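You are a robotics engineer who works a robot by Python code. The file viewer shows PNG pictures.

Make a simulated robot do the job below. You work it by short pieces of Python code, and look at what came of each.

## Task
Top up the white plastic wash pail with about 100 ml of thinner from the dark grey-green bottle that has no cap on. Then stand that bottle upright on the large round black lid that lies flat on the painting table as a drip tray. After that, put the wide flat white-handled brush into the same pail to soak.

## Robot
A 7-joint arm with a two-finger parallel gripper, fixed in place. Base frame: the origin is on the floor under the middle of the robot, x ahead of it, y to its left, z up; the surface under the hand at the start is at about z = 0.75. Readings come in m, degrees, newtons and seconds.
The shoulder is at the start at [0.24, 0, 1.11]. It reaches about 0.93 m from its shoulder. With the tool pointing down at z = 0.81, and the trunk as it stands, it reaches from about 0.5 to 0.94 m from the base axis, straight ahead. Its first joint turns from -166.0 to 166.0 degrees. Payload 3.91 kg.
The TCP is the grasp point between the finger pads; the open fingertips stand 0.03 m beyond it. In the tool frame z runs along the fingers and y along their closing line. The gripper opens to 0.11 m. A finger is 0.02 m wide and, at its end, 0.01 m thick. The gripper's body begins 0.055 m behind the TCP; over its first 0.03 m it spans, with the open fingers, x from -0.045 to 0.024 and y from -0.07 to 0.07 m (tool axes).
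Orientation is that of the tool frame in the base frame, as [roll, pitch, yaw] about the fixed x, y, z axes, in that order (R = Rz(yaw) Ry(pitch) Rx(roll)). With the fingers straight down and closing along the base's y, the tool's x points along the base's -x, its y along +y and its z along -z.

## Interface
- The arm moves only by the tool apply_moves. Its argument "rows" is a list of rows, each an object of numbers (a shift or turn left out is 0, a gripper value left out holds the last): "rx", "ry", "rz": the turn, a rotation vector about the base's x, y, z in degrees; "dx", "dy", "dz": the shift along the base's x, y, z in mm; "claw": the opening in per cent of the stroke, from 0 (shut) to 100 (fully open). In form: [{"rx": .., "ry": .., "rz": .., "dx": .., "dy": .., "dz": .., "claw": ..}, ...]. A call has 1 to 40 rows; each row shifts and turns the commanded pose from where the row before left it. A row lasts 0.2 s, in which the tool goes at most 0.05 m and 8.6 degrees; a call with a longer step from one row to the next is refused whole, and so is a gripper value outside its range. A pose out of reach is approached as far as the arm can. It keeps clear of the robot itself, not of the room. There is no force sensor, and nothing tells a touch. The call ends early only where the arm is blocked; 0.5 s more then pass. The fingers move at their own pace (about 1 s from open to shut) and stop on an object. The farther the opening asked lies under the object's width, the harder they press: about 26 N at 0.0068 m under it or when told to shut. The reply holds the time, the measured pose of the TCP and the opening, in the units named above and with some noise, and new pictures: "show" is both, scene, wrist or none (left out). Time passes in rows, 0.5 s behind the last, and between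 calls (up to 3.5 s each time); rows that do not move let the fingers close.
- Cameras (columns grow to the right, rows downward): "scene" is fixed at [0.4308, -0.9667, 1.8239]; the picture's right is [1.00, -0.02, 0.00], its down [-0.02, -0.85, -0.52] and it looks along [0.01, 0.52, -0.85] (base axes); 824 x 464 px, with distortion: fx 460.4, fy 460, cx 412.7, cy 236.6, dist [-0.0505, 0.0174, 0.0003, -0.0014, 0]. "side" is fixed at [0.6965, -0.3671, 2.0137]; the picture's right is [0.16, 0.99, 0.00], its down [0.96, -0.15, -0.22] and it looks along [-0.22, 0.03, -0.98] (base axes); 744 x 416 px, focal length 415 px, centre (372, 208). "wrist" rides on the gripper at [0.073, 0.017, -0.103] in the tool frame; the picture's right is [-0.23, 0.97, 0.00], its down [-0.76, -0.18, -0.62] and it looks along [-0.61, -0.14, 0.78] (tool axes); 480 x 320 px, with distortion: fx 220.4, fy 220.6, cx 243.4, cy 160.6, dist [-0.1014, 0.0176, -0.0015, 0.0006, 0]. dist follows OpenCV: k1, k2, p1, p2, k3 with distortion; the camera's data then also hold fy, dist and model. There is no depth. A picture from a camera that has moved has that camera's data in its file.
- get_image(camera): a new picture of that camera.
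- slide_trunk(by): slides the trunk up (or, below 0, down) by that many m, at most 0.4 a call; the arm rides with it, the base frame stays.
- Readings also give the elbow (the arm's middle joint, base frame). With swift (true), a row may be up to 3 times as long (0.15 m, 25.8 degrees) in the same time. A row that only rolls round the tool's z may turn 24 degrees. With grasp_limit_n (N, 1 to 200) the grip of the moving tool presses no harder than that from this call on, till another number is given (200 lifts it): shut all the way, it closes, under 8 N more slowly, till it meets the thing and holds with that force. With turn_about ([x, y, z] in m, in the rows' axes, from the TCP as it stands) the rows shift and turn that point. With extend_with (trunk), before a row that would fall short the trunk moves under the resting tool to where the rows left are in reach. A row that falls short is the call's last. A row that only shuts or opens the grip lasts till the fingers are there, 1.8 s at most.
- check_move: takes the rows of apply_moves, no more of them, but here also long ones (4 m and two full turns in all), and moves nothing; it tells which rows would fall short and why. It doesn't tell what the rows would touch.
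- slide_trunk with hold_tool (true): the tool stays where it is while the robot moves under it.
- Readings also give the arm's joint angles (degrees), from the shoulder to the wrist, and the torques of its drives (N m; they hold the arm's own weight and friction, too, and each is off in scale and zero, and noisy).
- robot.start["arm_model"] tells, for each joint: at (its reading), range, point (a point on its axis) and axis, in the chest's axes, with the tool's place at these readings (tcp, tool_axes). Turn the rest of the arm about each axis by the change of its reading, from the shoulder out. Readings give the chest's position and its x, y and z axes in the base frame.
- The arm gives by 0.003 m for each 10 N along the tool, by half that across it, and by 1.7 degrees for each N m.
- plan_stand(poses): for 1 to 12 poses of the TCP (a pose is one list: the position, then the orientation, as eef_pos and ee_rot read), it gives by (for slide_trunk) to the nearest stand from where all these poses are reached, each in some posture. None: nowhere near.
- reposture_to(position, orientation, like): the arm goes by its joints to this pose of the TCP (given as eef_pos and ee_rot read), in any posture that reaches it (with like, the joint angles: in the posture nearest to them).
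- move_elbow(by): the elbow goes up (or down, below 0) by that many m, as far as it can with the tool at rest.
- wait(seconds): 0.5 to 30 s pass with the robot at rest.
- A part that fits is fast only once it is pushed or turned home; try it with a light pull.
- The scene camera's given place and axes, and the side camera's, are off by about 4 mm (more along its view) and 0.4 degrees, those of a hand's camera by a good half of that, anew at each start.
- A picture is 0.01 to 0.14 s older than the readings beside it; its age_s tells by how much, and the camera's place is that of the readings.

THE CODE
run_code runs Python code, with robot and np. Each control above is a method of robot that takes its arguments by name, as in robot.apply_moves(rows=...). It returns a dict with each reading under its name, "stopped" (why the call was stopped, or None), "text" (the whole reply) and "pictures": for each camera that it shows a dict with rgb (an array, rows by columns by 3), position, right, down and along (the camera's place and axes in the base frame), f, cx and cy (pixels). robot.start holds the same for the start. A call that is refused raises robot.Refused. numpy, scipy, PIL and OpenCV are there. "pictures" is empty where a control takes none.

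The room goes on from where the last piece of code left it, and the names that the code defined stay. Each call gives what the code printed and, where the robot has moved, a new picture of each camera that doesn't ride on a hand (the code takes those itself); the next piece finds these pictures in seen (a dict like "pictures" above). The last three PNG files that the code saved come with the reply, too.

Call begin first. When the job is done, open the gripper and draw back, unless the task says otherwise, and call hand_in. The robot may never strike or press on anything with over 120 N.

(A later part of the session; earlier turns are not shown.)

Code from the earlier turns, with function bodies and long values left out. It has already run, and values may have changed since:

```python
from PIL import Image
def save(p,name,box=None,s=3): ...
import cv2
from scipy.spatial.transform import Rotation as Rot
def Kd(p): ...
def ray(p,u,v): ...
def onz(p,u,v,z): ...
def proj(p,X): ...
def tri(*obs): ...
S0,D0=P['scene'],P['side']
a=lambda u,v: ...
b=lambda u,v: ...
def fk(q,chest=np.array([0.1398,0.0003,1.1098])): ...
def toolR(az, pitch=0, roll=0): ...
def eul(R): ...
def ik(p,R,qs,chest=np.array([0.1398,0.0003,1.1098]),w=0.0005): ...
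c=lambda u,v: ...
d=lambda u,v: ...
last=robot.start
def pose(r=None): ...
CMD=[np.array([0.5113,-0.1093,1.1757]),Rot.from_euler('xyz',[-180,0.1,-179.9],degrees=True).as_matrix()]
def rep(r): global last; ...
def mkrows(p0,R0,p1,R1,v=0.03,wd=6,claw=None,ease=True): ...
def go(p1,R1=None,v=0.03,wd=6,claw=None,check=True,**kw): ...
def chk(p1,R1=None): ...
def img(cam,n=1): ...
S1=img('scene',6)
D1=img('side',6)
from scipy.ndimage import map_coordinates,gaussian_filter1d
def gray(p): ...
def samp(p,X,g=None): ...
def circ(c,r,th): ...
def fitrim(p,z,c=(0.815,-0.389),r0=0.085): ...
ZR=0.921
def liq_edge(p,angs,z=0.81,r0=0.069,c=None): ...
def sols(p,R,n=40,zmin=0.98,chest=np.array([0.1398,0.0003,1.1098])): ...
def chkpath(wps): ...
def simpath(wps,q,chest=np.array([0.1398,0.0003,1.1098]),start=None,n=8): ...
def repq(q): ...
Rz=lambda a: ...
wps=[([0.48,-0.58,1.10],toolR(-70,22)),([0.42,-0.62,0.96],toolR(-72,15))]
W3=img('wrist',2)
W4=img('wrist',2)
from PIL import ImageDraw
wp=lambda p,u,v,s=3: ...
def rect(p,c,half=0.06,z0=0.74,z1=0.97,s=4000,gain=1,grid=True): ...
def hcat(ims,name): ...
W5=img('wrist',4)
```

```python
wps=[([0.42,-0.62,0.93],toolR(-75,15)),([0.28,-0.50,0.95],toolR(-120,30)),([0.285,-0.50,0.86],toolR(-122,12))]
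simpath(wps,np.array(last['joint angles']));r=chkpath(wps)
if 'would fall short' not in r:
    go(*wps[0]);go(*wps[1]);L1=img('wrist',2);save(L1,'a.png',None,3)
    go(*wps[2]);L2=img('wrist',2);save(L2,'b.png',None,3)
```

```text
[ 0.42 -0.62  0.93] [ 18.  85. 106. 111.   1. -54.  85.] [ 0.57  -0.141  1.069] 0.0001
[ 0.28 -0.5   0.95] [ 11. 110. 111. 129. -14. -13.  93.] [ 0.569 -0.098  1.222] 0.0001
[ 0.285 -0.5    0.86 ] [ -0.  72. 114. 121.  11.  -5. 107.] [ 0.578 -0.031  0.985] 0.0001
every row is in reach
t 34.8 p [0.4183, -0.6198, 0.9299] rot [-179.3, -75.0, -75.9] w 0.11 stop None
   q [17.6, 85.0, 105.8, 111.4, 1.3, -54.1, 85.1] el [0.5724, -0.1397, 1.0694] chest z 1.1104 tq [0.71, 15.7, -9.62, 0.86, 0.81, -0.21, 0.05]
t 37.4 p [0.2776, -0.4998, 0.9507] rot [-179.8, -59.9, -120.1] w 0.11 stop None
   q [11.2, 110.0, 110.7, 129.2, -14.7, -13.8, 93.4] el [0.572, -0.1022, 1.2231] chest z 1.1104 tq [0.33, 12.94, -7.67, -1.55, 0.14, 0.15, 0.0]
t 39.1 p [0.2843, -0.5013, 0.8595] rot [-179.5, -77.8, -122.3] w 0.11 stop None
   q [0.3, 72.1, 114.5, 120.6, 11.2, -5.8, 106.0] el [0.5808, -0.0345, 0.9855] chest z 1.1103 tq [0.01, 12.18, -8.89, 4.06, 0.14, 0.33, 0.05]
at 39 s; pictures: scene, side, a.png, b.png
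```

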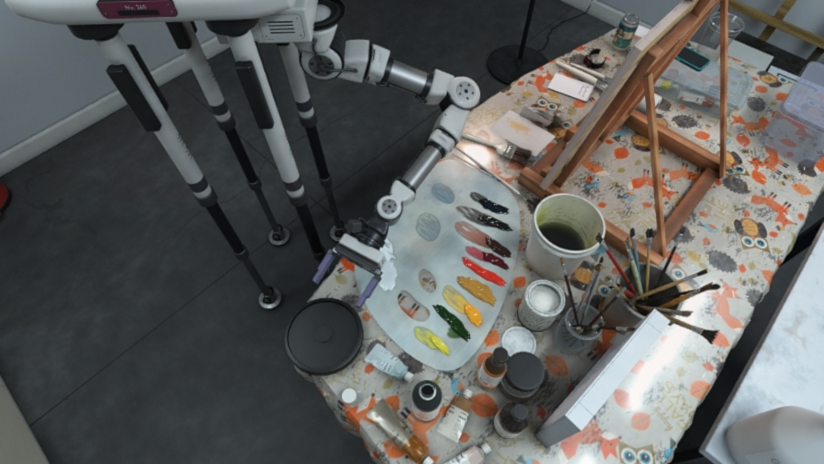

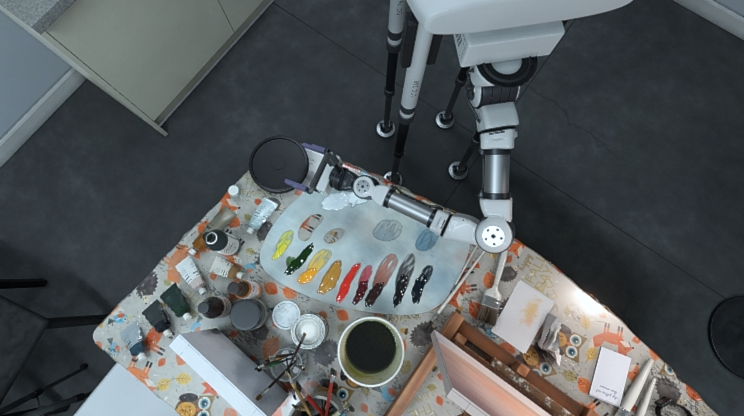

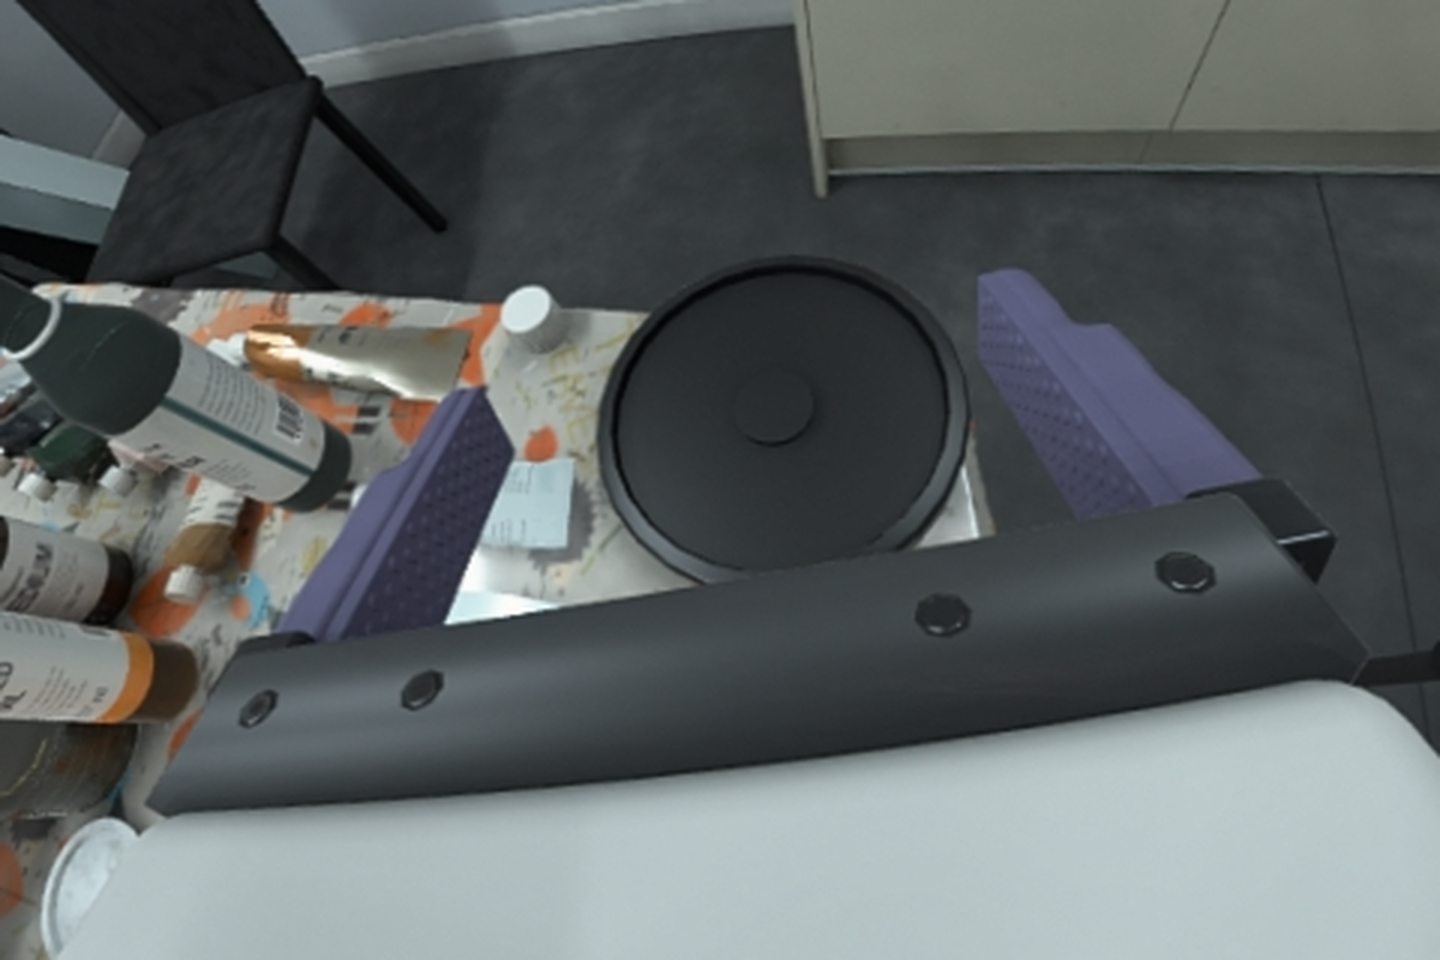

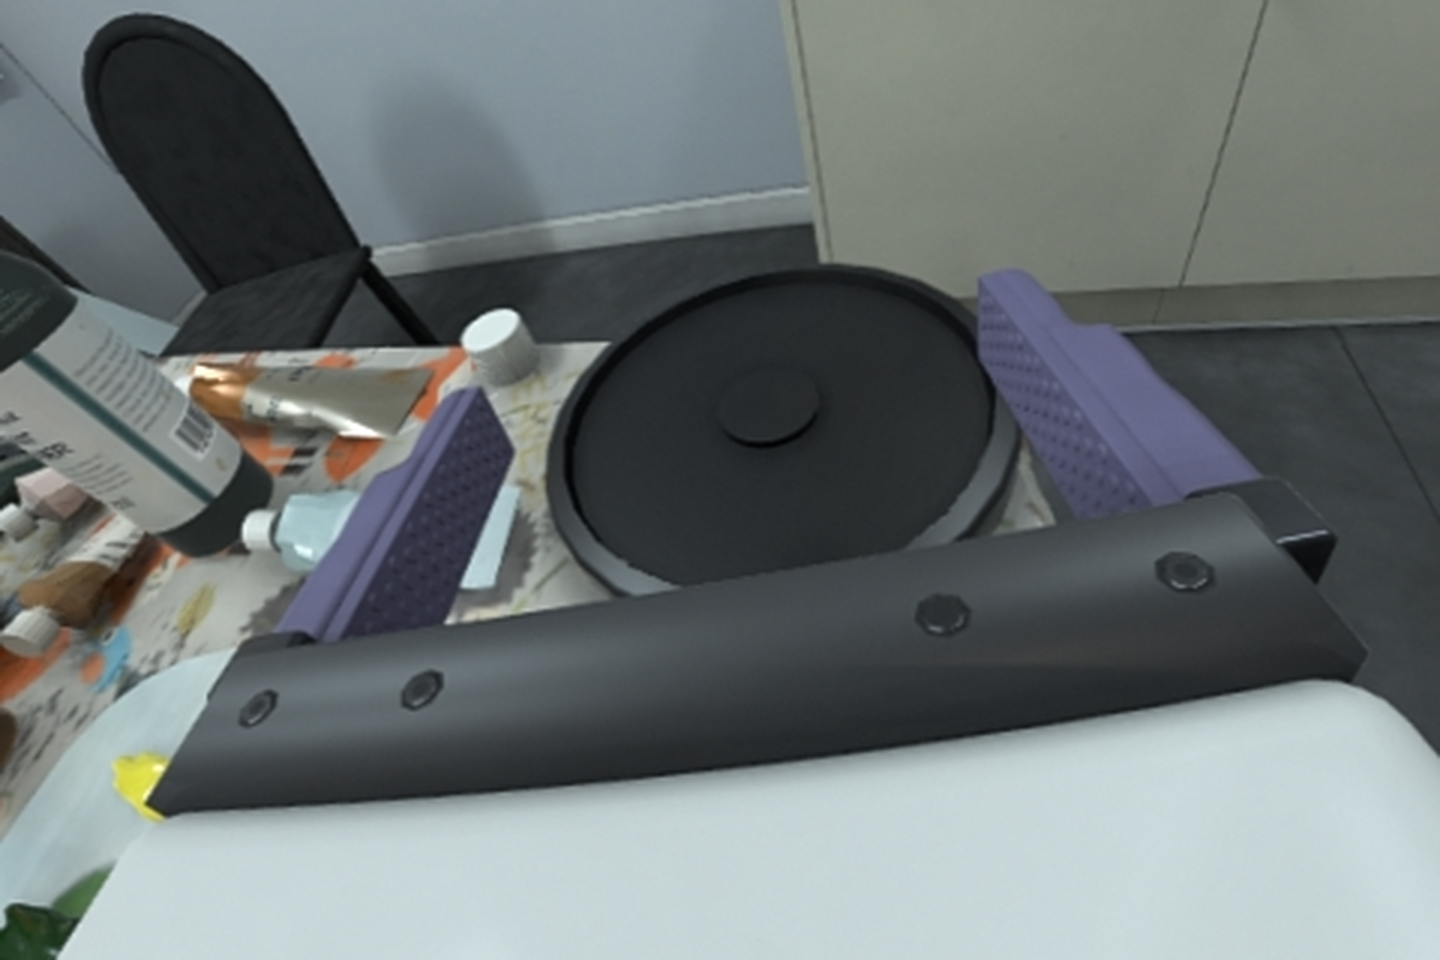

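```python
np.set_printoptions(precision=4,suppress=True,linewidth=170)
print('boss',tri(wp(L1,775,406),wp(L2,769,405)),tri(wp(L1,775,406),wp(L2,769,405),a(160,552),b(535,131)))
print('cap',tri(wp(L1,527,310),wp(L2,491,332)))
def top(p,c,z,half=0.11,s=2500,gain=1):
    xs=np.arange(-half,half,1/s)
    X=np.stack(np.broadcast_arrays(c[0]+xs[None,:],c[1]-xs[:,None],z),-1)
    uv=proj(p,X.reshape(-1,3)).reshape(len(xs),len(xs),2).astype(np.float32)
    im=cv2.remap(p.get('avg',p['rgb']).astype(np.float32),uv[...,0],uv[...,1],cv2.INTER_CUBIC)
    im=Image.fromarray(np.clip(im*gain,0,255).astype(np.uint8));dr=ImageDraw.Draw(im)
    n=int(half*100)
    for i in range(-n,n+1):
        for j in range(-n,n+1):
            x,y=(half+i/100)*s,(half+j/100)*s;k=2 if i==0 and j==0 else 0.6
            dr.ellipse([x-k,y-k,x+k,y+k],fill='red')
    return im
hcat([top(p,(0.227,-0.592),0.763,gain=2.5) for p in (L1,L2,D1)],'a.png')
hcat([rect(p,(0.467,-0.762),half=0.045,z0=0.73,z1=0.96,gain=1.6) for p in (W4,W5,L1,L2)],'b.png')
```

```text
boss (array([ 0.2289, -0.5908,  0.7685]), [0.0001, 0.0001]) (array([ 0.2279, -0.5922,  0.7667]), [0.0007, 0.0005, 0.0023, 0.0015])
cap (array([ 0.2988, -0.7373,  0.7741]), [0.0002, 0.0002])
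at 39 s; pictures: a.png, b.png
```

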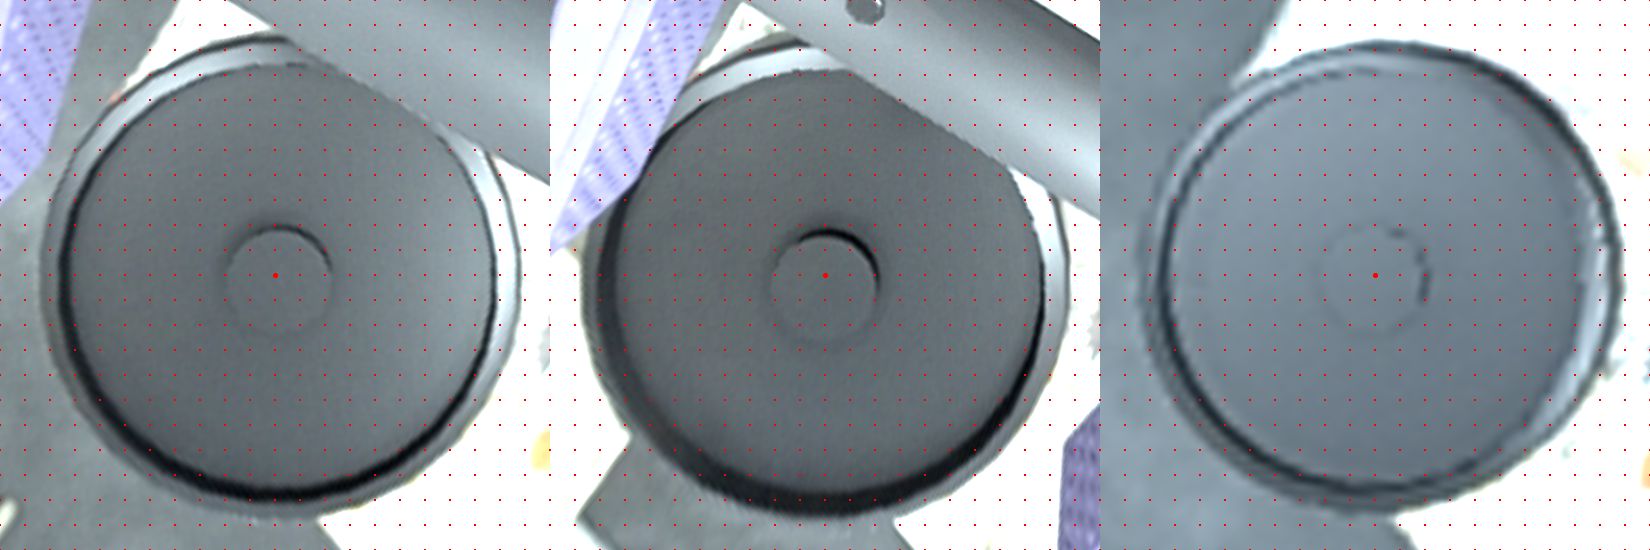

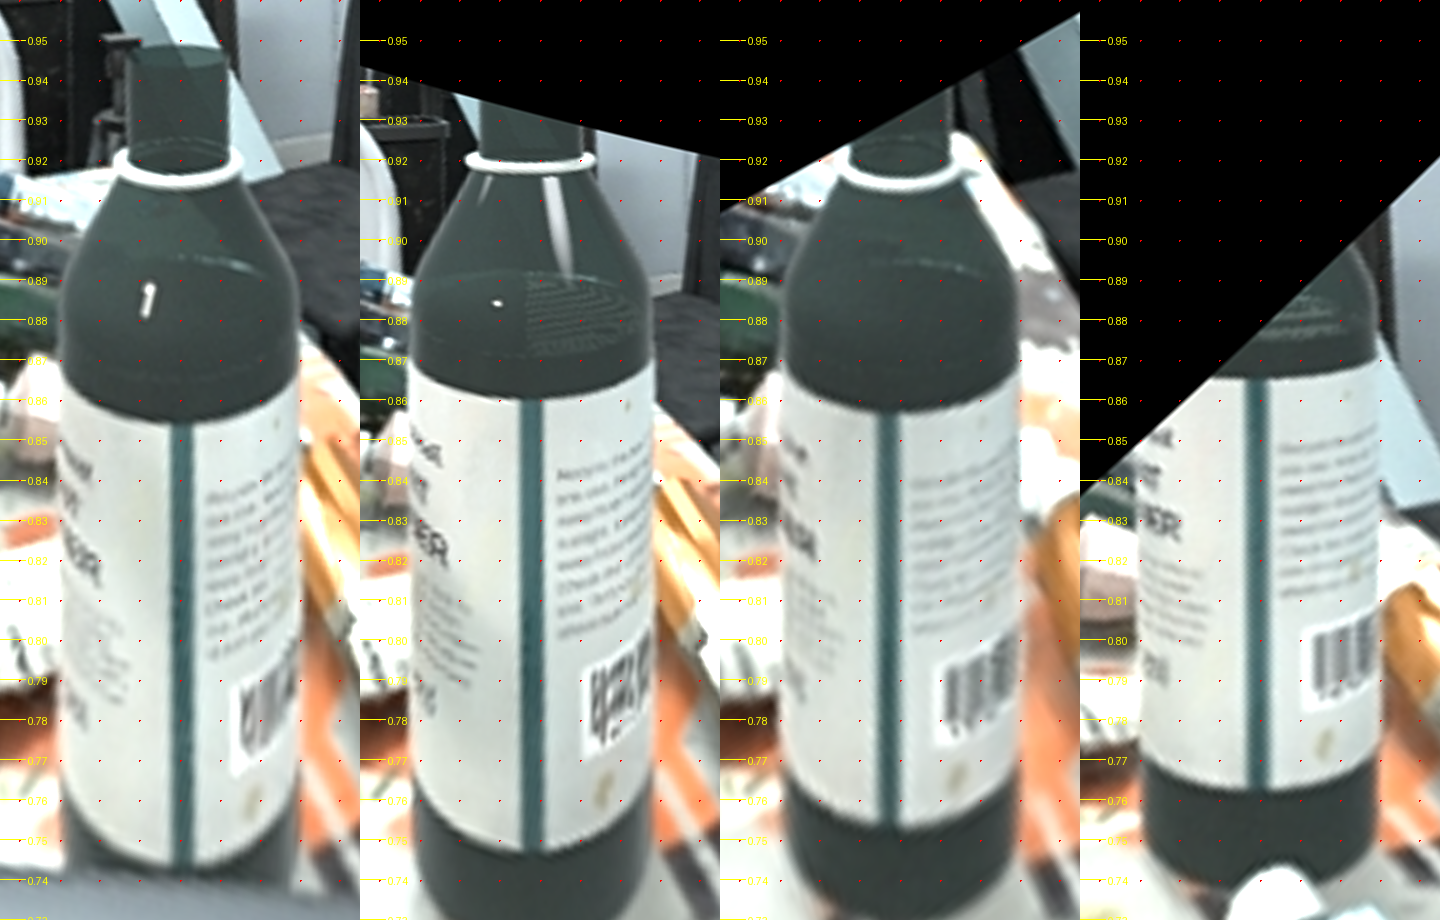

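```python
np.set_printoptions(precision=3,suppress=True,linewidth=170)
BC=np.array([0.4675,-0.762]);ZG=0.835;PG=12
prof_z=np.array([0.752,0.755,0.879,0.887,0.895,0.905,0.915,0.921,0.946])
prof_r=np.array([0.027,0.0297,0.0297,0.0290,0.0255,0.0205,0.0150,0.0125,0.0125])
def retention(wall):
    zs=np.arange(0.752+wall,0.946,0.0005)+0.00025;rs=np.interp(zs,prof_z,prof_r)-wall
    V0=(np.pi*rs**2*(zs<0.882)).sum()*0.0005*1e6
    def V(th):
        t=np.radians(th)
        # lowest barrier: lip (th<90); liquid where  z cos t - u sin t < lip height
        h=0.946*np.cos(t)-rs[-1]*np.sin(t)
        u=np.clip((zs*np.cos(t)-h)/np.sin(t)/rs,-1,1)
        return (rs**2*(np.arccos(u)-u*np.sqrt(1-u*u))).sum()*0.0005*1e6
    return V0,V
for wall in (0.001,0.002,0.003):
    V0,V=retention(wall);print(wall,round(V0),[(t,round(V0-V(t))) for t in (50,55,60,65,70,72,74,76,78,80,82,84)])
PC=np.array([0.815,-0.387])
Rg=toolR(-72,PG);AXT=Rg.T@np.array([0,0,1.]);MOUTH=0.946-ZG
def box(x,y,z,n=7):
    return np.array(np.meshgrid(np.linspace(*x,n),np.linspace(*y,2*n),np.linspace(*z,n))).reshape(3,-1).T
hand=np.vstack([box((-.045,.024),(-.07,.07),(-.085,-.055)),box((-.045,.045),(-.085,.085),(-.14,-.085)),box((-.012,.012),(-.055,.055),(-.055,.03)),box((.05,.10),(-.01,.045),(-.135,-.085)),box((-.05,.05),(-.05,.05),(-.26,-.14))])
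e1=np.array([0,1.,0]);e2=np.cross(AXT,e1)
bot=np.array([AXT*(z-ZG)+np.interp(z,prof_z,prof_r)*(e1*np.cos(t)+e2*np.sin(t)) for z in np.linspace(.752,.946,40) for t in np.linspace(0,6.283,24)])
def pourpose(th,azp,psi,lipxy,lipz):
    dvec=np.array([np.cos(np.radians(psi)),np.sin(np.radians(psi)),0]);ax=np.cross([0,0,1.],dvec)
    T=Rot.from_rotvec(ax*np.radians(th)).as_matrix();R=T@toolR(azp,PG)
    lip=T@(np.array([0,0,MOUTH])+dvec*0.0115)
    return np.array([*lipxy,lipz])-lip,R
def clear(p,R):
    out=[]
    for pts in (bot,hand):
        X=pts@R.T+p
        dr=np.maximum(np.hypot(*(X[:,:2]-PC).T)-0.086,0);dz=np.maximum(X[:,2]-0.923,0)
        out.append(np.hypot(dr,dz).min())
    X=np.vstack([bot,hand])@R.T+p
    def seg(A,B):
        A,B=np.array(A),np.array(B);t=np.clip((X-A)@(B-A)/((B-A)@(B-A)),0,1);return np.linalg.norm(X-A-t[:,None]*(B-A),axis=1).min()
    out+=[seg([.79,-.205,.83],[.848,-.262,1.31]),seg([.744,-.534,1.01],[.80,-.62,.8]),seg([.837,-.48,1.0],[.92,-.54,.85]),X[:,2].min()]
    return np.array(out)
for azp,psi in ((-70,20),(-55,15),(-45,15)):
    print(azp,psi,'(bottle-pail, hand-pail, canvas, brush1, brush2, lowest)')
    q=np.array([-15,100,105,110,0,-25,80.])
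    for th,lz in ((40,1.04),(50,1.015),(60,0.995),(70,0.98),(80,0.97)):
        lxy=PC-0.015*np.array([np.cos(np.radians(psi)),np.sin(np.radians(psi))])
        p_,R_=pourpose(th,azp,psi,lxy,lz);q,e=ik(p_,R_,q,w=0.005)
        print('  ',th,p_,clear(p_,R_),q.round(0),fk(q)[2][3],fk(q)[2][5],round(e,4))
```

```text
0.001 333 [(50, -62), (55, -60), (60, -55), (65, -44), (70, -27), (72, -17), (74, -4), (76, 12), (78, 35), (80, 65), (82, 98), (84, 134)]
0.002 308 [(50, -56), (55, -55), (60, -52), (65, -44), (70, -29), (72, -21), (74, -10), (76, 5), (78, 24), (80, 51), (82, 82), (84, 116)]
0.003 284 [(50, -51), (55, -51), (60, -49), (65, -42), (70, -30), (72, -23), (74, -14), (76, -2), (78, 15), (80, 38), (82, 67), (84, 99)]
-70 20 (bottle-pail, hand-pail, canvas, brush1, brush2, lowest)
   40 [ 0.726 -0.42   0.962] [0.003 0.    0.045 0.084 0.081 0.882] [-25.  83. 101. 102. -11.  -1.  69.] [0.577 0.119 1.057] [ 0.683 -0.222  0.995] 0.0003
   50 [ 0.714 -0.424  0.952] [0.007 0.    0.056 0.086 0.085 0.87 ] [-25.  79. 101. 102. -14.   0.  66.] [0.574 0.118 1.037] [ 0.676 -0.224  0.98 ] 0.0
   60 [ 0.705 -0.427  0.949] [0.009 0.    0.065 0.086 0.083 0.863] [-25.  77. 100. 102. -18.   2.  62.] [0.571 0.118 1.022] [ 0.671 -0.226  0.971] 0.0
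   70 [ 0.699 -0.429  0.953] [0.011 0.    0.068 0.084 0.083 0.864] [-25.  75.  99. 103. -22.   3.  58.] [0.568 0.118 1.013] [ 0.668 -0.227  0.967] 0.0
   80 [ 0.696 -0.43   0.962] [0.016 0.004 0.068 0.083 0.084 0.874] [-26.  75.  99. 103. -26.   4.  53.] [0.567 0.118 1.009] [ 0.667 -0.227  0.969] 0.0001
-55 15 (bottle-pail, hand-pail, canvas, brush1, brush2, lowest)
   40 [ 0.723 -0.412  0.962] [0.003 0.    0.058 0.079 0.085 0.881] [-22.  97. 106. 108. -22. -17.  64.] [0.585 0.104 1.142] [ 0.65  -0.236  1.039] 0.0003
   50 [ 0.711 -0.415  0.952] [0.007 0.    0.064 0.082 0.088 0.878] [-22.  96. 106. 108. -27. -14.  60.] [0.585 0.103 1.14 ] [ 0.651 -0.236  1.032] 0.0001
   60 [ 0.702 -0.417  0.949] [0.009 0.    0.071 0.082 0.085 0.885] [-22.  97. 107. 107. -33.  -9.  56.] [0.585 0.101 1.145] [ 0.656 -0.235  1.03 ] 0.0001
   70 [ 0.696 -0.419  0.953] [0.011 0.01  0.071 0.081 0.085 0.889] [-21. 100. 109. 106. -39.  -3.  51.] [0.585 0.097 1.159] [ 0.663 -0.233  1.032] 0.0002
   80 [ 0.693 -0.42   0.962] [0.016 0.021 0.066 0.078 0.086 0.899] [-20. 103. 112. 105. -44.   4.  44.] [0.583 0.09  1.179] [ 0.673 -0.23   1.037] 0.0003
-45 15 (bottle-pail, hand-pail, canvas, brush1, brush2, lowest)
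   40 [ 0.723 -0.412  0.962] [0.003 0.    0.077 0.073 0.086 0.882] [-19. 101. 106. 110. -31. -29.  64.] [0.586 0.085 1.171] [ 0.63  -0.257  1.059] 0.0004
   50 [ 0.711 -0.415  0.952] [0.007 0.    0.081 0.077 0.088 0.879] [-19. 102. 107. 109. -39. -23.  62.] [0.586 0.084 1.173] [ 0.636 -0.255  1.057] 0.0002
   60 [ 0.702 -0.417  0.949] [0.009 0.    0.084 0.078 0.085 0.885] [-18. 104. 109. 108. -48. -16.  60.] [0.584 0.079 1.188] [ 0.644 -0.253  1.058] 0.0003
   70 [ 0.696 -0.419  0.953] [0.011 0.01  0.08  0.076 0.085 0.889] [-16. 111. 115. 106. -58.  -6.  56.] [0.577 0.064 1.224] [ 0.657 -0.25   1.062] 0.0006
   80 [ 0.693 -0.42   0.962] [0.016 0.023 0.072 0.073 0.086 0.899] [-11. 119. 124. 104. -60.   8.  43.] [0.563 0.036 1.268] [ 0.672 -0.246  1.068] 0.0008
at 39 s; pictures: none, as the robot has not moved
```

```python
PGR=np.array([*BC,ZG])
wps=[([0.33,-0.56,0.92],toolR(-100,15)),(PGR-Rg[:,2]*0.11+[0,0,0.03],Rg),(PGR-Rg[:,2]*0.07,Rg)]
simpath(wps+[(PGR,Rg)],np.array(last['joint angles']));r=chkpath(wps+[(PGR,Rg)])
if 'would fall short' not in r:
    for w_ in wps: go(*w_)
    G1=img('wrist',2);save(G1,'a.png',None,3)
    rect(G1,BC,half=0.05,z0=0.74,z1=0.93,gain=1.4).save('b.png')
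```

```text
[ 0.33 -0.56  0.92] [  8.  78. 106. 122.   1. -33. 101.] [ 0.582 -0.081  1.025] 0.0001
[ 0.434 -0.66   0.888] [ 21.  67.  98.  99.  11. -50.  96.] [ 0.536 -0.148  0.966] 0.0
[ 0.446 -0.697  0.85 ] [ 26.  65.  96.  87.  15. -44.  92.] [ 0.514 -0.174  0.951] 0.0
[ 0.468 -0.762  0.835] [ 37.  66.  92.  67.  17. -35.  88.] [ 0.478 -0.226  0.959] 0.0
every row is in reach
t 41.0 p [0.3305, -0.5586, 0.9208] rot [179.8, -75.1, -99.9] w 0.11 stop None
   q [7.5, 77.5, 105.4, 122.5, 0.6, -33.0, 102.2] el [0.5834, -0.0796, 1.0254] chest z 1.1081 tq [0.03, 12.32, -9.14, 2.48, 0.61, 0.24, 0.01]
t 43.1 p [0.4329, -0.66, 0.8886] rot [-178.7, -78.1, -73.1] w 0.11 stop None
   q [20.8, 66.7, 97.1, 99.4, 10.9, -50.8, 96.7] el [0.5354, -0.1484, 0.961] chest z 1.1081 tq [-0.37, 15.39, -9.58, 3.68, 0.76, 0.2, -0.01]
t 44.4 p [0.4466, -0.6982, 0.8496] rot [-179.5, -77.8, -72.5] w 0.11 stop None
   q [26.1, 64.1, 95.9, 87.4, 15.1, -44.0, 93.3] el [0.5146, -0.1727, 0.9525] chest z 1.1081 tq [-0.25, 17.14, -9.07, 3.57, 0.84, 0.1, 0.01]
at 44 s; pictures: scene, side, a.png, b.png
```

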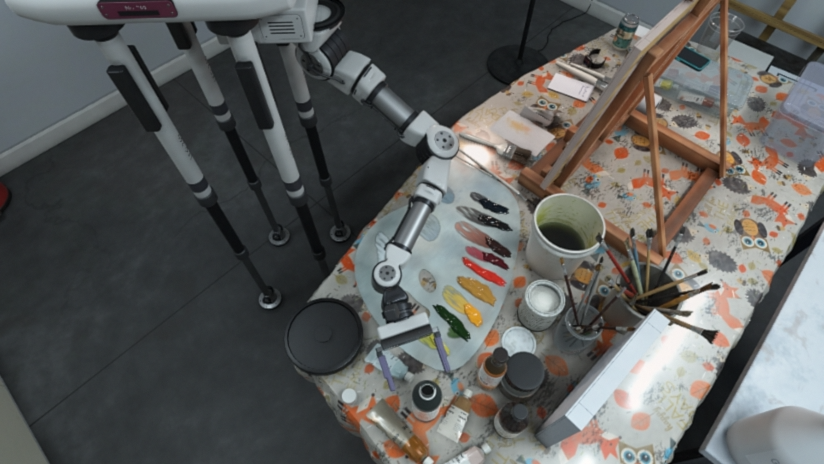

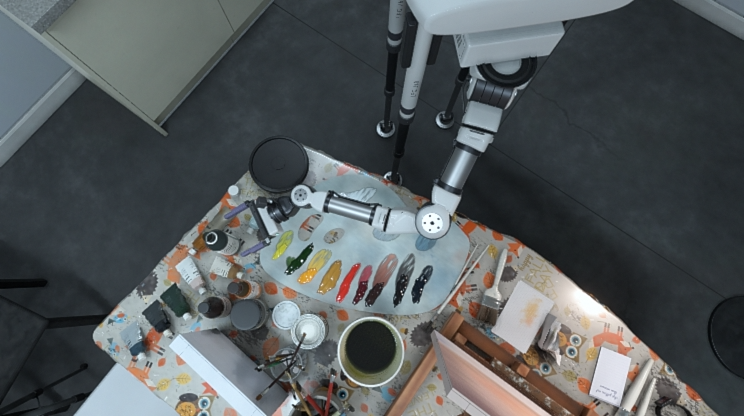

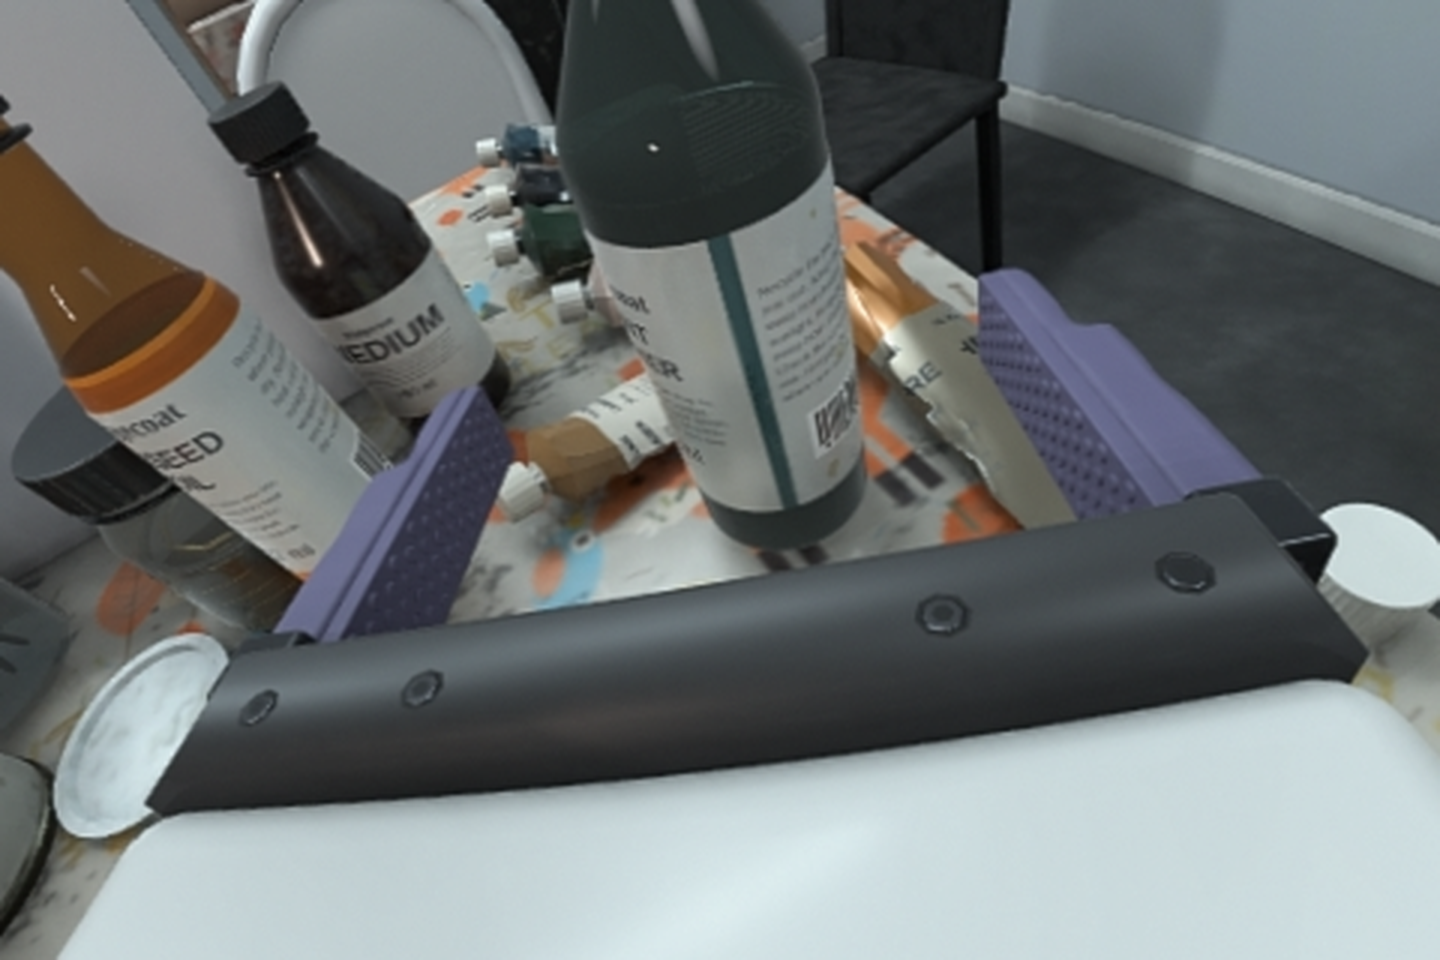

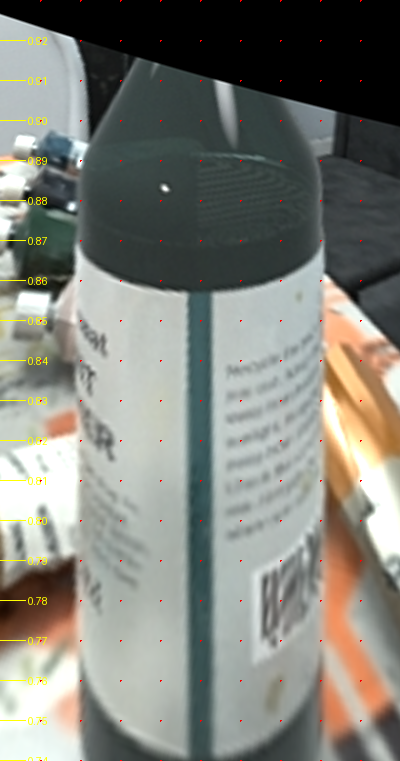

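```python
rep(robot.move_elbow(by=0.08))
go(PGR,Rg,v=0.015)
G2=img('wrist',1);save(G2,'a.png',None,2)
rep(robot.apply_moves(rows=[dict(claw=64),dict(claw=64)]))
G3=img('wrist',1);save(G3,'b.png',None,2)
```

```text
t 45.6 p [0.4463, -0.6979, 0.8495] rot [-179.4, -77.9, -72.6] w 0.11 stop None
   q [29.9, 79.2, 111.1, 87.5, 13.4, -47.9, 72.3] el [0.5271, -0.2051, 1.0274] chest z 1.1077 tq [0.46, 18.24, -9.41, 0.37, 0.82, -0.31, 0.1]
t 47.5 p [0.4669, -0.7622, 0.8341] rot [-179.5, -77.8, -72.4] w 0.11 stop None
   q [39.4, 76.7, 108.2, 67.6, 14.4, -37.7, 70.2] el [0.4879, -0.2451, 1.0129] chest z 1.1077 tq [-0.02, 20.95, -8.53, 0.21, 0.65, -0.42, -0.02]
t 48.7 p [0.4668, -0.7621, 0.8341] rot [-179.7, -77.9, -72.4] w 0.0698 stop None
   q [39.4, 76.7, 108.2, 67.6, 14.4, -37.7, 70.2] el [0.4879, -0.2451, 1.0129] chest z 1.1077 tq [0.19, 21.11, -8.34, -0.14, 0.64, -0.41, 0.01]
at 49 s; pictures: scene, side, a.png, b.png
```

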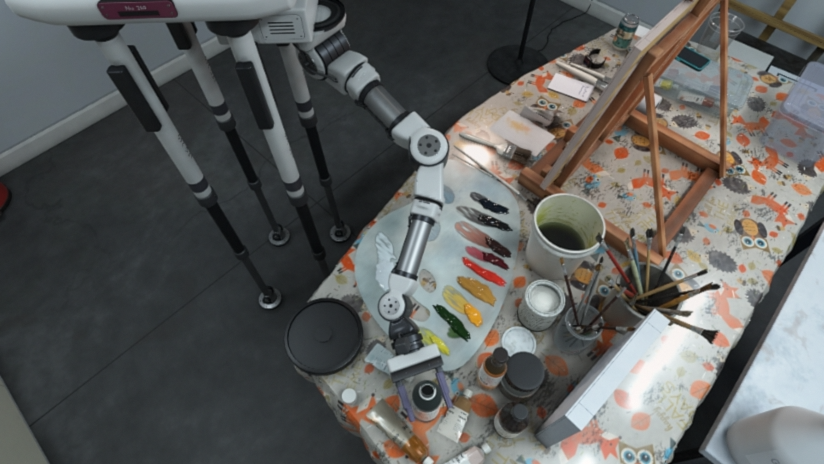

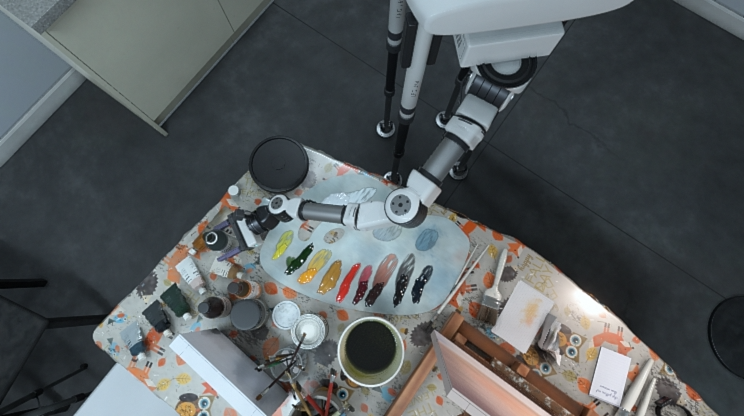

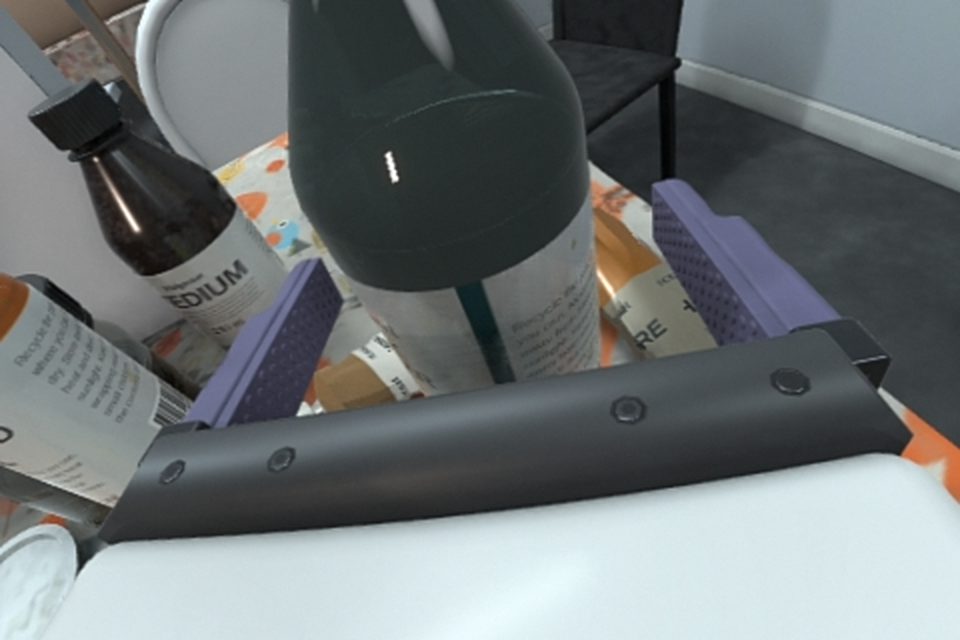

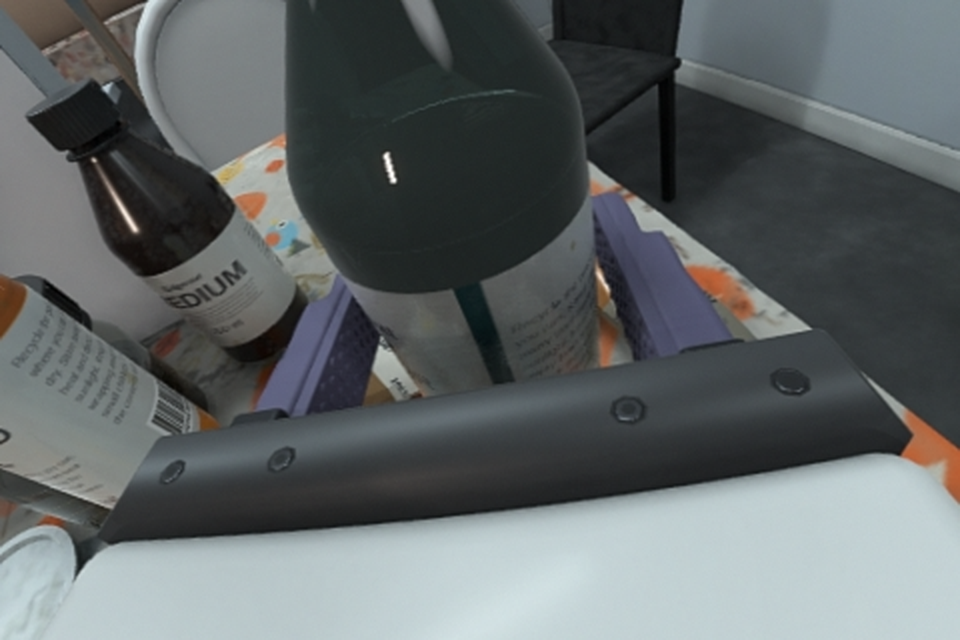

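```python
rep(robot.apply_moves(rows=[dict(claw=56),dict(claw=56),dict(claw=52),dict(claw=52),dict(claw=0),dict(claw=0)],grasp_limit_n=25))
G4=img('wrist',2);save(G4,'a.png',None,2);pose_g=pose()
S2=img('scene',6);D2=img('side',4)
go(PGR+[0,0,0.04],Rg,v=0.01)
G5=img('wrist',2);save(G5,'b.png',None,2)
```

```text
t 51.1 p [0.4665, -0.7622, 0.8341] rot [-179.3, -77.9, -72.9] w 0.059 stop None
   q [39.4, 76.7, 108.2, 67.6, 14.4, -37.8, 70.2] el [0.4879, -0.2451, 1.0129] chest z 1.1077 tq [0.01, 21.15, -8.4, -0.06, 0.58, -0.44, 0.0]
t 53.1 p [0.4666, -0.7615, 0.8769] rot [-179.5, -77.9, -72.6] w 0.059 stop None
   q [38.2, 81.5, 108.7, 71.9, 8.4, -39.0, 72.7] el [0.499, -0.2434, 1.0445] chest z 1.1083 tq [0.18, 23.63, -9.85, -0.39, 0.97, -0.44, 0.01]
at 53 s; pictures: scene, side, a.png, b.png
```

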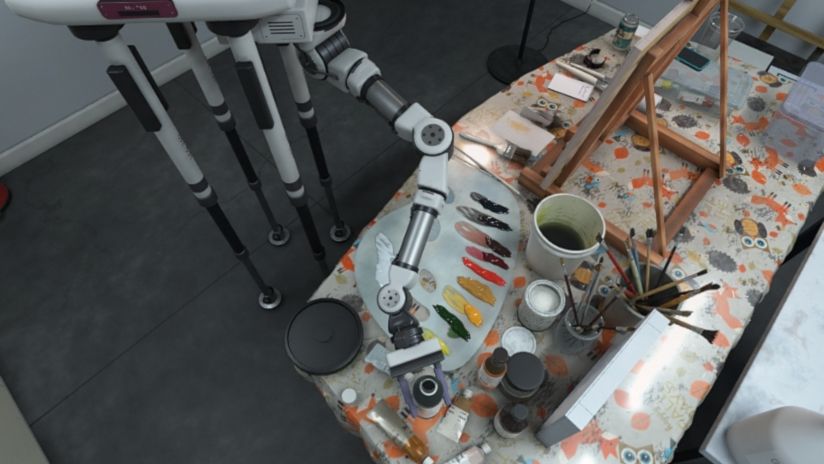

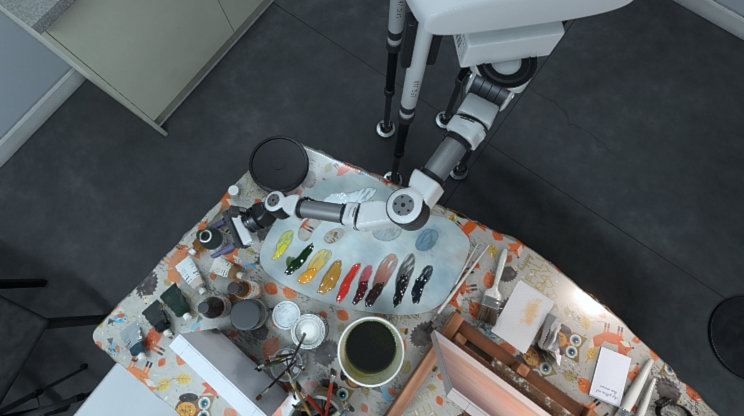

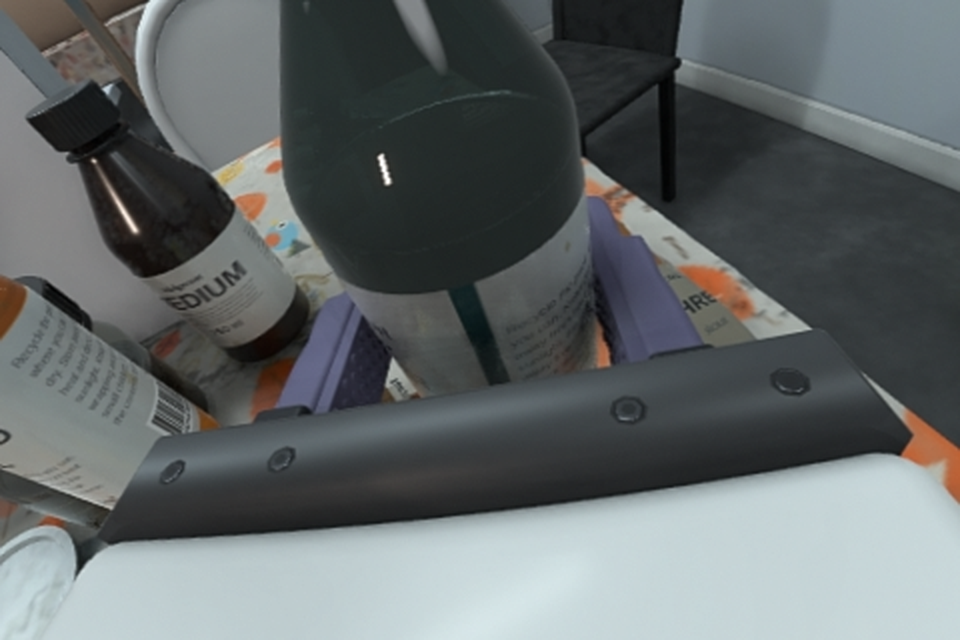

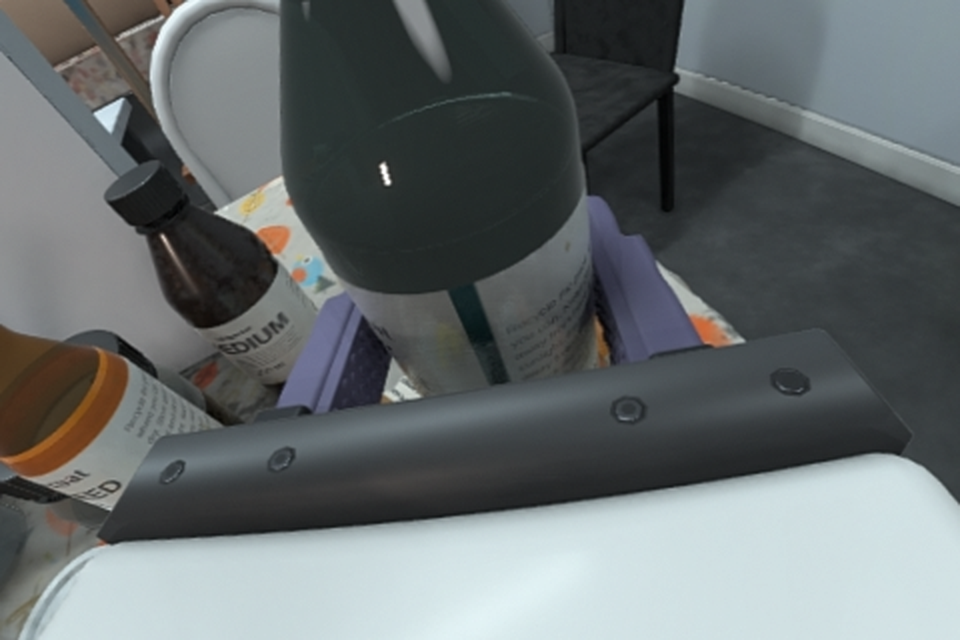

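```python
CS=fitrim(S1,ZR)[0][:2]
def wallmap(p,c,angs,zs):
    th=np.radians(angs)[:,None];r=0.0695+(zs[None,:]-0.814)*0.095
    X=np.stack(np.broadcast_arrays(c[0]+r*np.cos(th),c[1]+r*np.sin(th),zs[None,:]),-1)
    return samp(p,X)
ZS=np.arange(0.795,0.845,0.0001)
def level(p,c=None,angs=np.arange(20,112,2.),each=False):
    I=wallmap(p,CS if c is None else c,angs,ZS)
    G=gaussian_filter1d(I,10,axis=1,order=1)
    z=[]
    for g in G:
        i=g.argmax();w=np.clip(g-0.6*g[i],0,None);w[:max(i-40,0)]=0;w[i+40:]=0
        z.append((w*ZS).sum()/w.sum())
    z=np.array(z)
    return z if each else np.median(z)
Z0=level(S1,each=True)
def rise(p):
    d_=(level(p,each=True)-Z0)*1000
    return np.median(d_).round(2),np.percentile(d_,[25,75]).round(2),[np.median(x).round(2) for x in np.array_split(d_,4)]
print(Z0.round(4),rise(S2),rise(S0))
PSI=15;AZP=-52
LXY=PC-0.018*np.array([np.cos(np.radians(PSI)),np.sin(np.radians(PSI))])
STG=(np.array([0.58,-0.46,1.02]),toolR(AZP,PG))
wps=[(PGR+[0,0.02,0.16],Rg),STG]
pw=[(pourpose(55,AZP,PSI,LXY,1.05)[0]*[0,1,1]+[0.62,0,0],pourpose(55,AZP,PSI,LXY,1.05)[1]),pourpose(60,AZP,PSI,LXY,1.04),pourpose(72,AZP,PSI,LXY,0.995),pourpose(85,AZP,PSI,LXY,0.98)]
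simpath(wps+pw,np.array(last['joint angles']));r=chkpath(wps+pw)
for p_,R_ in [STG]+pw: print(clear(p_,R_))
if 'would fall short' not in r:
    for w_ in wps: go(*w_,v=0.02,wd=3)
    S3=img('scene',4);print(rise(S3))
```

```text
[0.812 0.812 0.813 0.813 0.813 0.813 0.813 0.813 0.813 0.813 0.813 0.813 0.813 0.814 0.814 0.814 0.814 0.814 0.813 0.813 0.813 0.813 0.813 0.813 0.812 0.813 0.814 0.814
 0.813 0.813 0.814 0.814 0.814 0.814 0.814 0.814 0.814 0.815 0.815 0.815 0.814 0.813 0.814 0.814 0.815 0.816] (np.float64(0.02), array([-0.05,  0.09]), [np.float64(-0.0), np.float64(0.05), np.float64(0.01), np.float64(0.02)]) (np.float64(-0.04), array([-0.23,  0.09]), [np.float64(-0.04), np.float64(-0.04), np.float64(-0.1), np.float64(0.03)])
[ 0.468 -0.742  0.995] [ 33.  95. 107.  84.  -7. -42.  79.] [ 0.524 -0.223  1.133] 0.0
[ 0.58 -0.46  1.02] [ -7. 103. 105. 129.  -6. -65.  73.] [0.594 0.01  1.184] 0.0
[ 0.62  -0.417  0.996] [-24.  96.  97. 123. -37. -30.  61.] [0.581 0.116 1.141] 0.0001
[ 0.699 -0.418  0.994] [-22. 105. 105. 109. -51. -12.  65.] [0.578 0.097 1.192] 0.0001
[ 0.692 -0.42   0.972] [-20. 106. 110. 107. -58.  -3.  61.] [0.58  0.088 1.196] 0.0001
[ 0.69  -0.421  0.982] [-16. 115. 119. 104. -64.  12.  48.] [0.57  0.061 1.246] 0.0001
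every row is in reach
[0.132 0.127 0.246 0.132 0.198 0.937]
[0.094 0.074 0.156 0.125 0.155 0.926]
[0.049 0.017 0.08  0.08  0.095 0.93 ]
[0.029 0.015 0.074 0.078 0.085 0.908]
[0.033 0.03  0.067 0.076 0.085 0.919]
t 55.6 p [0.4673, -0.743, 0.9962] rot [-179.5, -77.9, -72.6] w 0.059 stop None
   q [32.8, 94.1, 106.3, 84.2, -6.8, -42.4, 80.0] el [0.5245, -0.2265, 1.1308] chest z 1.117 tq [-0.03, 22.27, -11.23, -1.56, 1.2, -0.34, 0.04]
t 59.7 p [0.5784, -0.4608, 1.0197] rot [-179.2, -77.9, -52.9] w 0.059 stop None
   q [-7.0, 101.5, 105.2, 128.8, -4.7, -65.7, 74.6] el [0.5964, 0.01, 1.1788] chest z 1.1184 tq [0.24, 14.22, -10.61, -0.88, 1.46, -0.43, -0.03]
(np.float64(-0.02), array([-0.1 ,  0.03]), [np.float64(-0.02), np.float64(-0.04), np.float64(-0.02), np.float64(0.01)])
at 60 s; pictures: scene, side
```

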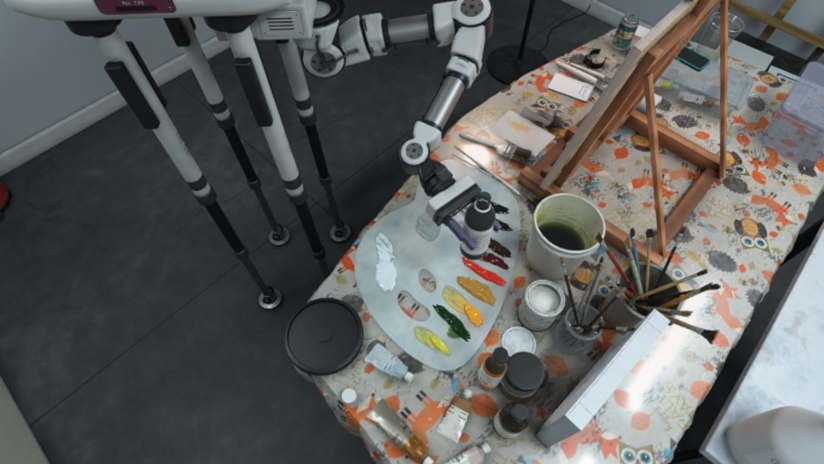

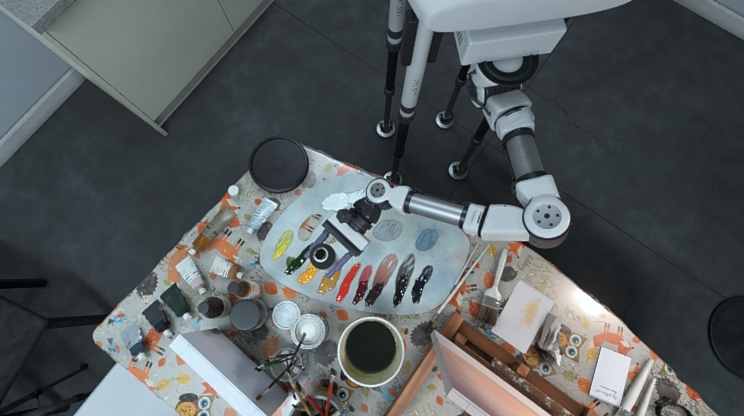

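```python
def lipz(th): return float(np.interp(th,[40,50,60,72,80,90],[1.085,1.06,1.038,0.997,0.982,0.975]))
def PP(th): return pourpose(th,AZP,PSI,LXY,lipz(th))
for th in (40,50,60,66,72,76,80,85): print(th,PP(th)[0],clear(*PP(th)))
p40,R40=PP(40)
go(p40+[-0.08,-0.01,0.01],R40,v=0.015,wd=3)
go(p40,R40,v=0.015,wd=3)
go(*PP(60),v=0.01,wd=2)
def look(name='a.png',n=1):
    s_=img('scene',n);d_=img('side',1);w_=img('wrist',1)
    ims=[Image.fromarray(s_['rgb']).crop((480,140,630,290)).resize((750,750),Image.LANCZOS),Image.fromarray(d_['rgb']).crop((300,260,450,410)).resize((750,750),Image.LANCZOS)]
    hcat(ims,name);save(w_,'w.png',None,2);return s_,d_,w_
s_,d_,w_=look();print(rise(s_))
```

```text
40 [ 0.72  -0.412  1.007] [0.034 0.031 0.07  0.079 0.094 0.926]
50 [ 0.708 -0.416  0.997] [0.043 0.016 0.075 0.079 0.094 0.923]
60 [ 0.699 -0.418  0.992] [0.047 0.015 0.08  0.08  0.095 0.928]
66 [ 0.695 -0.419  0.983] [0.04  0.009 0.078 0.079 0.089 0.92 ]
72 [ 0.692 -0.42   0.974] [0.031 0.015 0.074 0.078 0.085 0.91 ]
76 [ 0.691 -0.42   0.974] [0.03  0.02  0.072 0.077 0.085 0.91 ]
80 [ 0.69  -0.42   0.974] [0.028 0.024 0.069 0.077 0.085 0.911]
85 [ 0.69  -0.421  0.98 ] [0.031 0.03  0.067 0.076 0.085 0.918]
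t 63.4 p [0.6398, -0.4229, 1.017] rot [124.8, -44.3, -0.6] w 0.059 stop None
   q [-22.1, 97.8, 97.0, 122.6, -30.2, -36.2, 66.6] el [0.5849, 0.0977, 1.161] chest z 1.1185 tq [0.52, 14.23, -10.83, -1.2, 0.9, 0.55, 0.07]
t 65.4 p [0.7181, -0.4135, 1.0089] rot [124.8, -44.2, -0.8] w 0.059 stop None
   q [-22.3, 100.7, 101.5, 110.5, -35.1, -22.5, 71.6] el [0.5838, 0.1013, 1.1761] chest z 1.1185 tq [0.18, 16.97, -11.6, -1.59, 0.46, 0.65, 0.02]
t 68.7 p [0.6978, -0.4179, 0.9931] rot [118.8, -24.7, 2.7] w 0.059 stop None
   q [-21.7, 102.8, 104.8, 109.1, -49.9, -12.3, 66.0] el [0.5803, 0.0972, 1.1892] chest z 1.1185 tq [0.27, 17.17, -11.31, -2.27, 0.14, 1.06, 0.0]
(np.float64(-0.14), array([-0.53,  0.14]), [np.float64(0.12), np.float64(-0.01), np.float64(-0.08), np.float64(-3.1)])
at 69 s; pictures: scene, side, a.png, w.png
```

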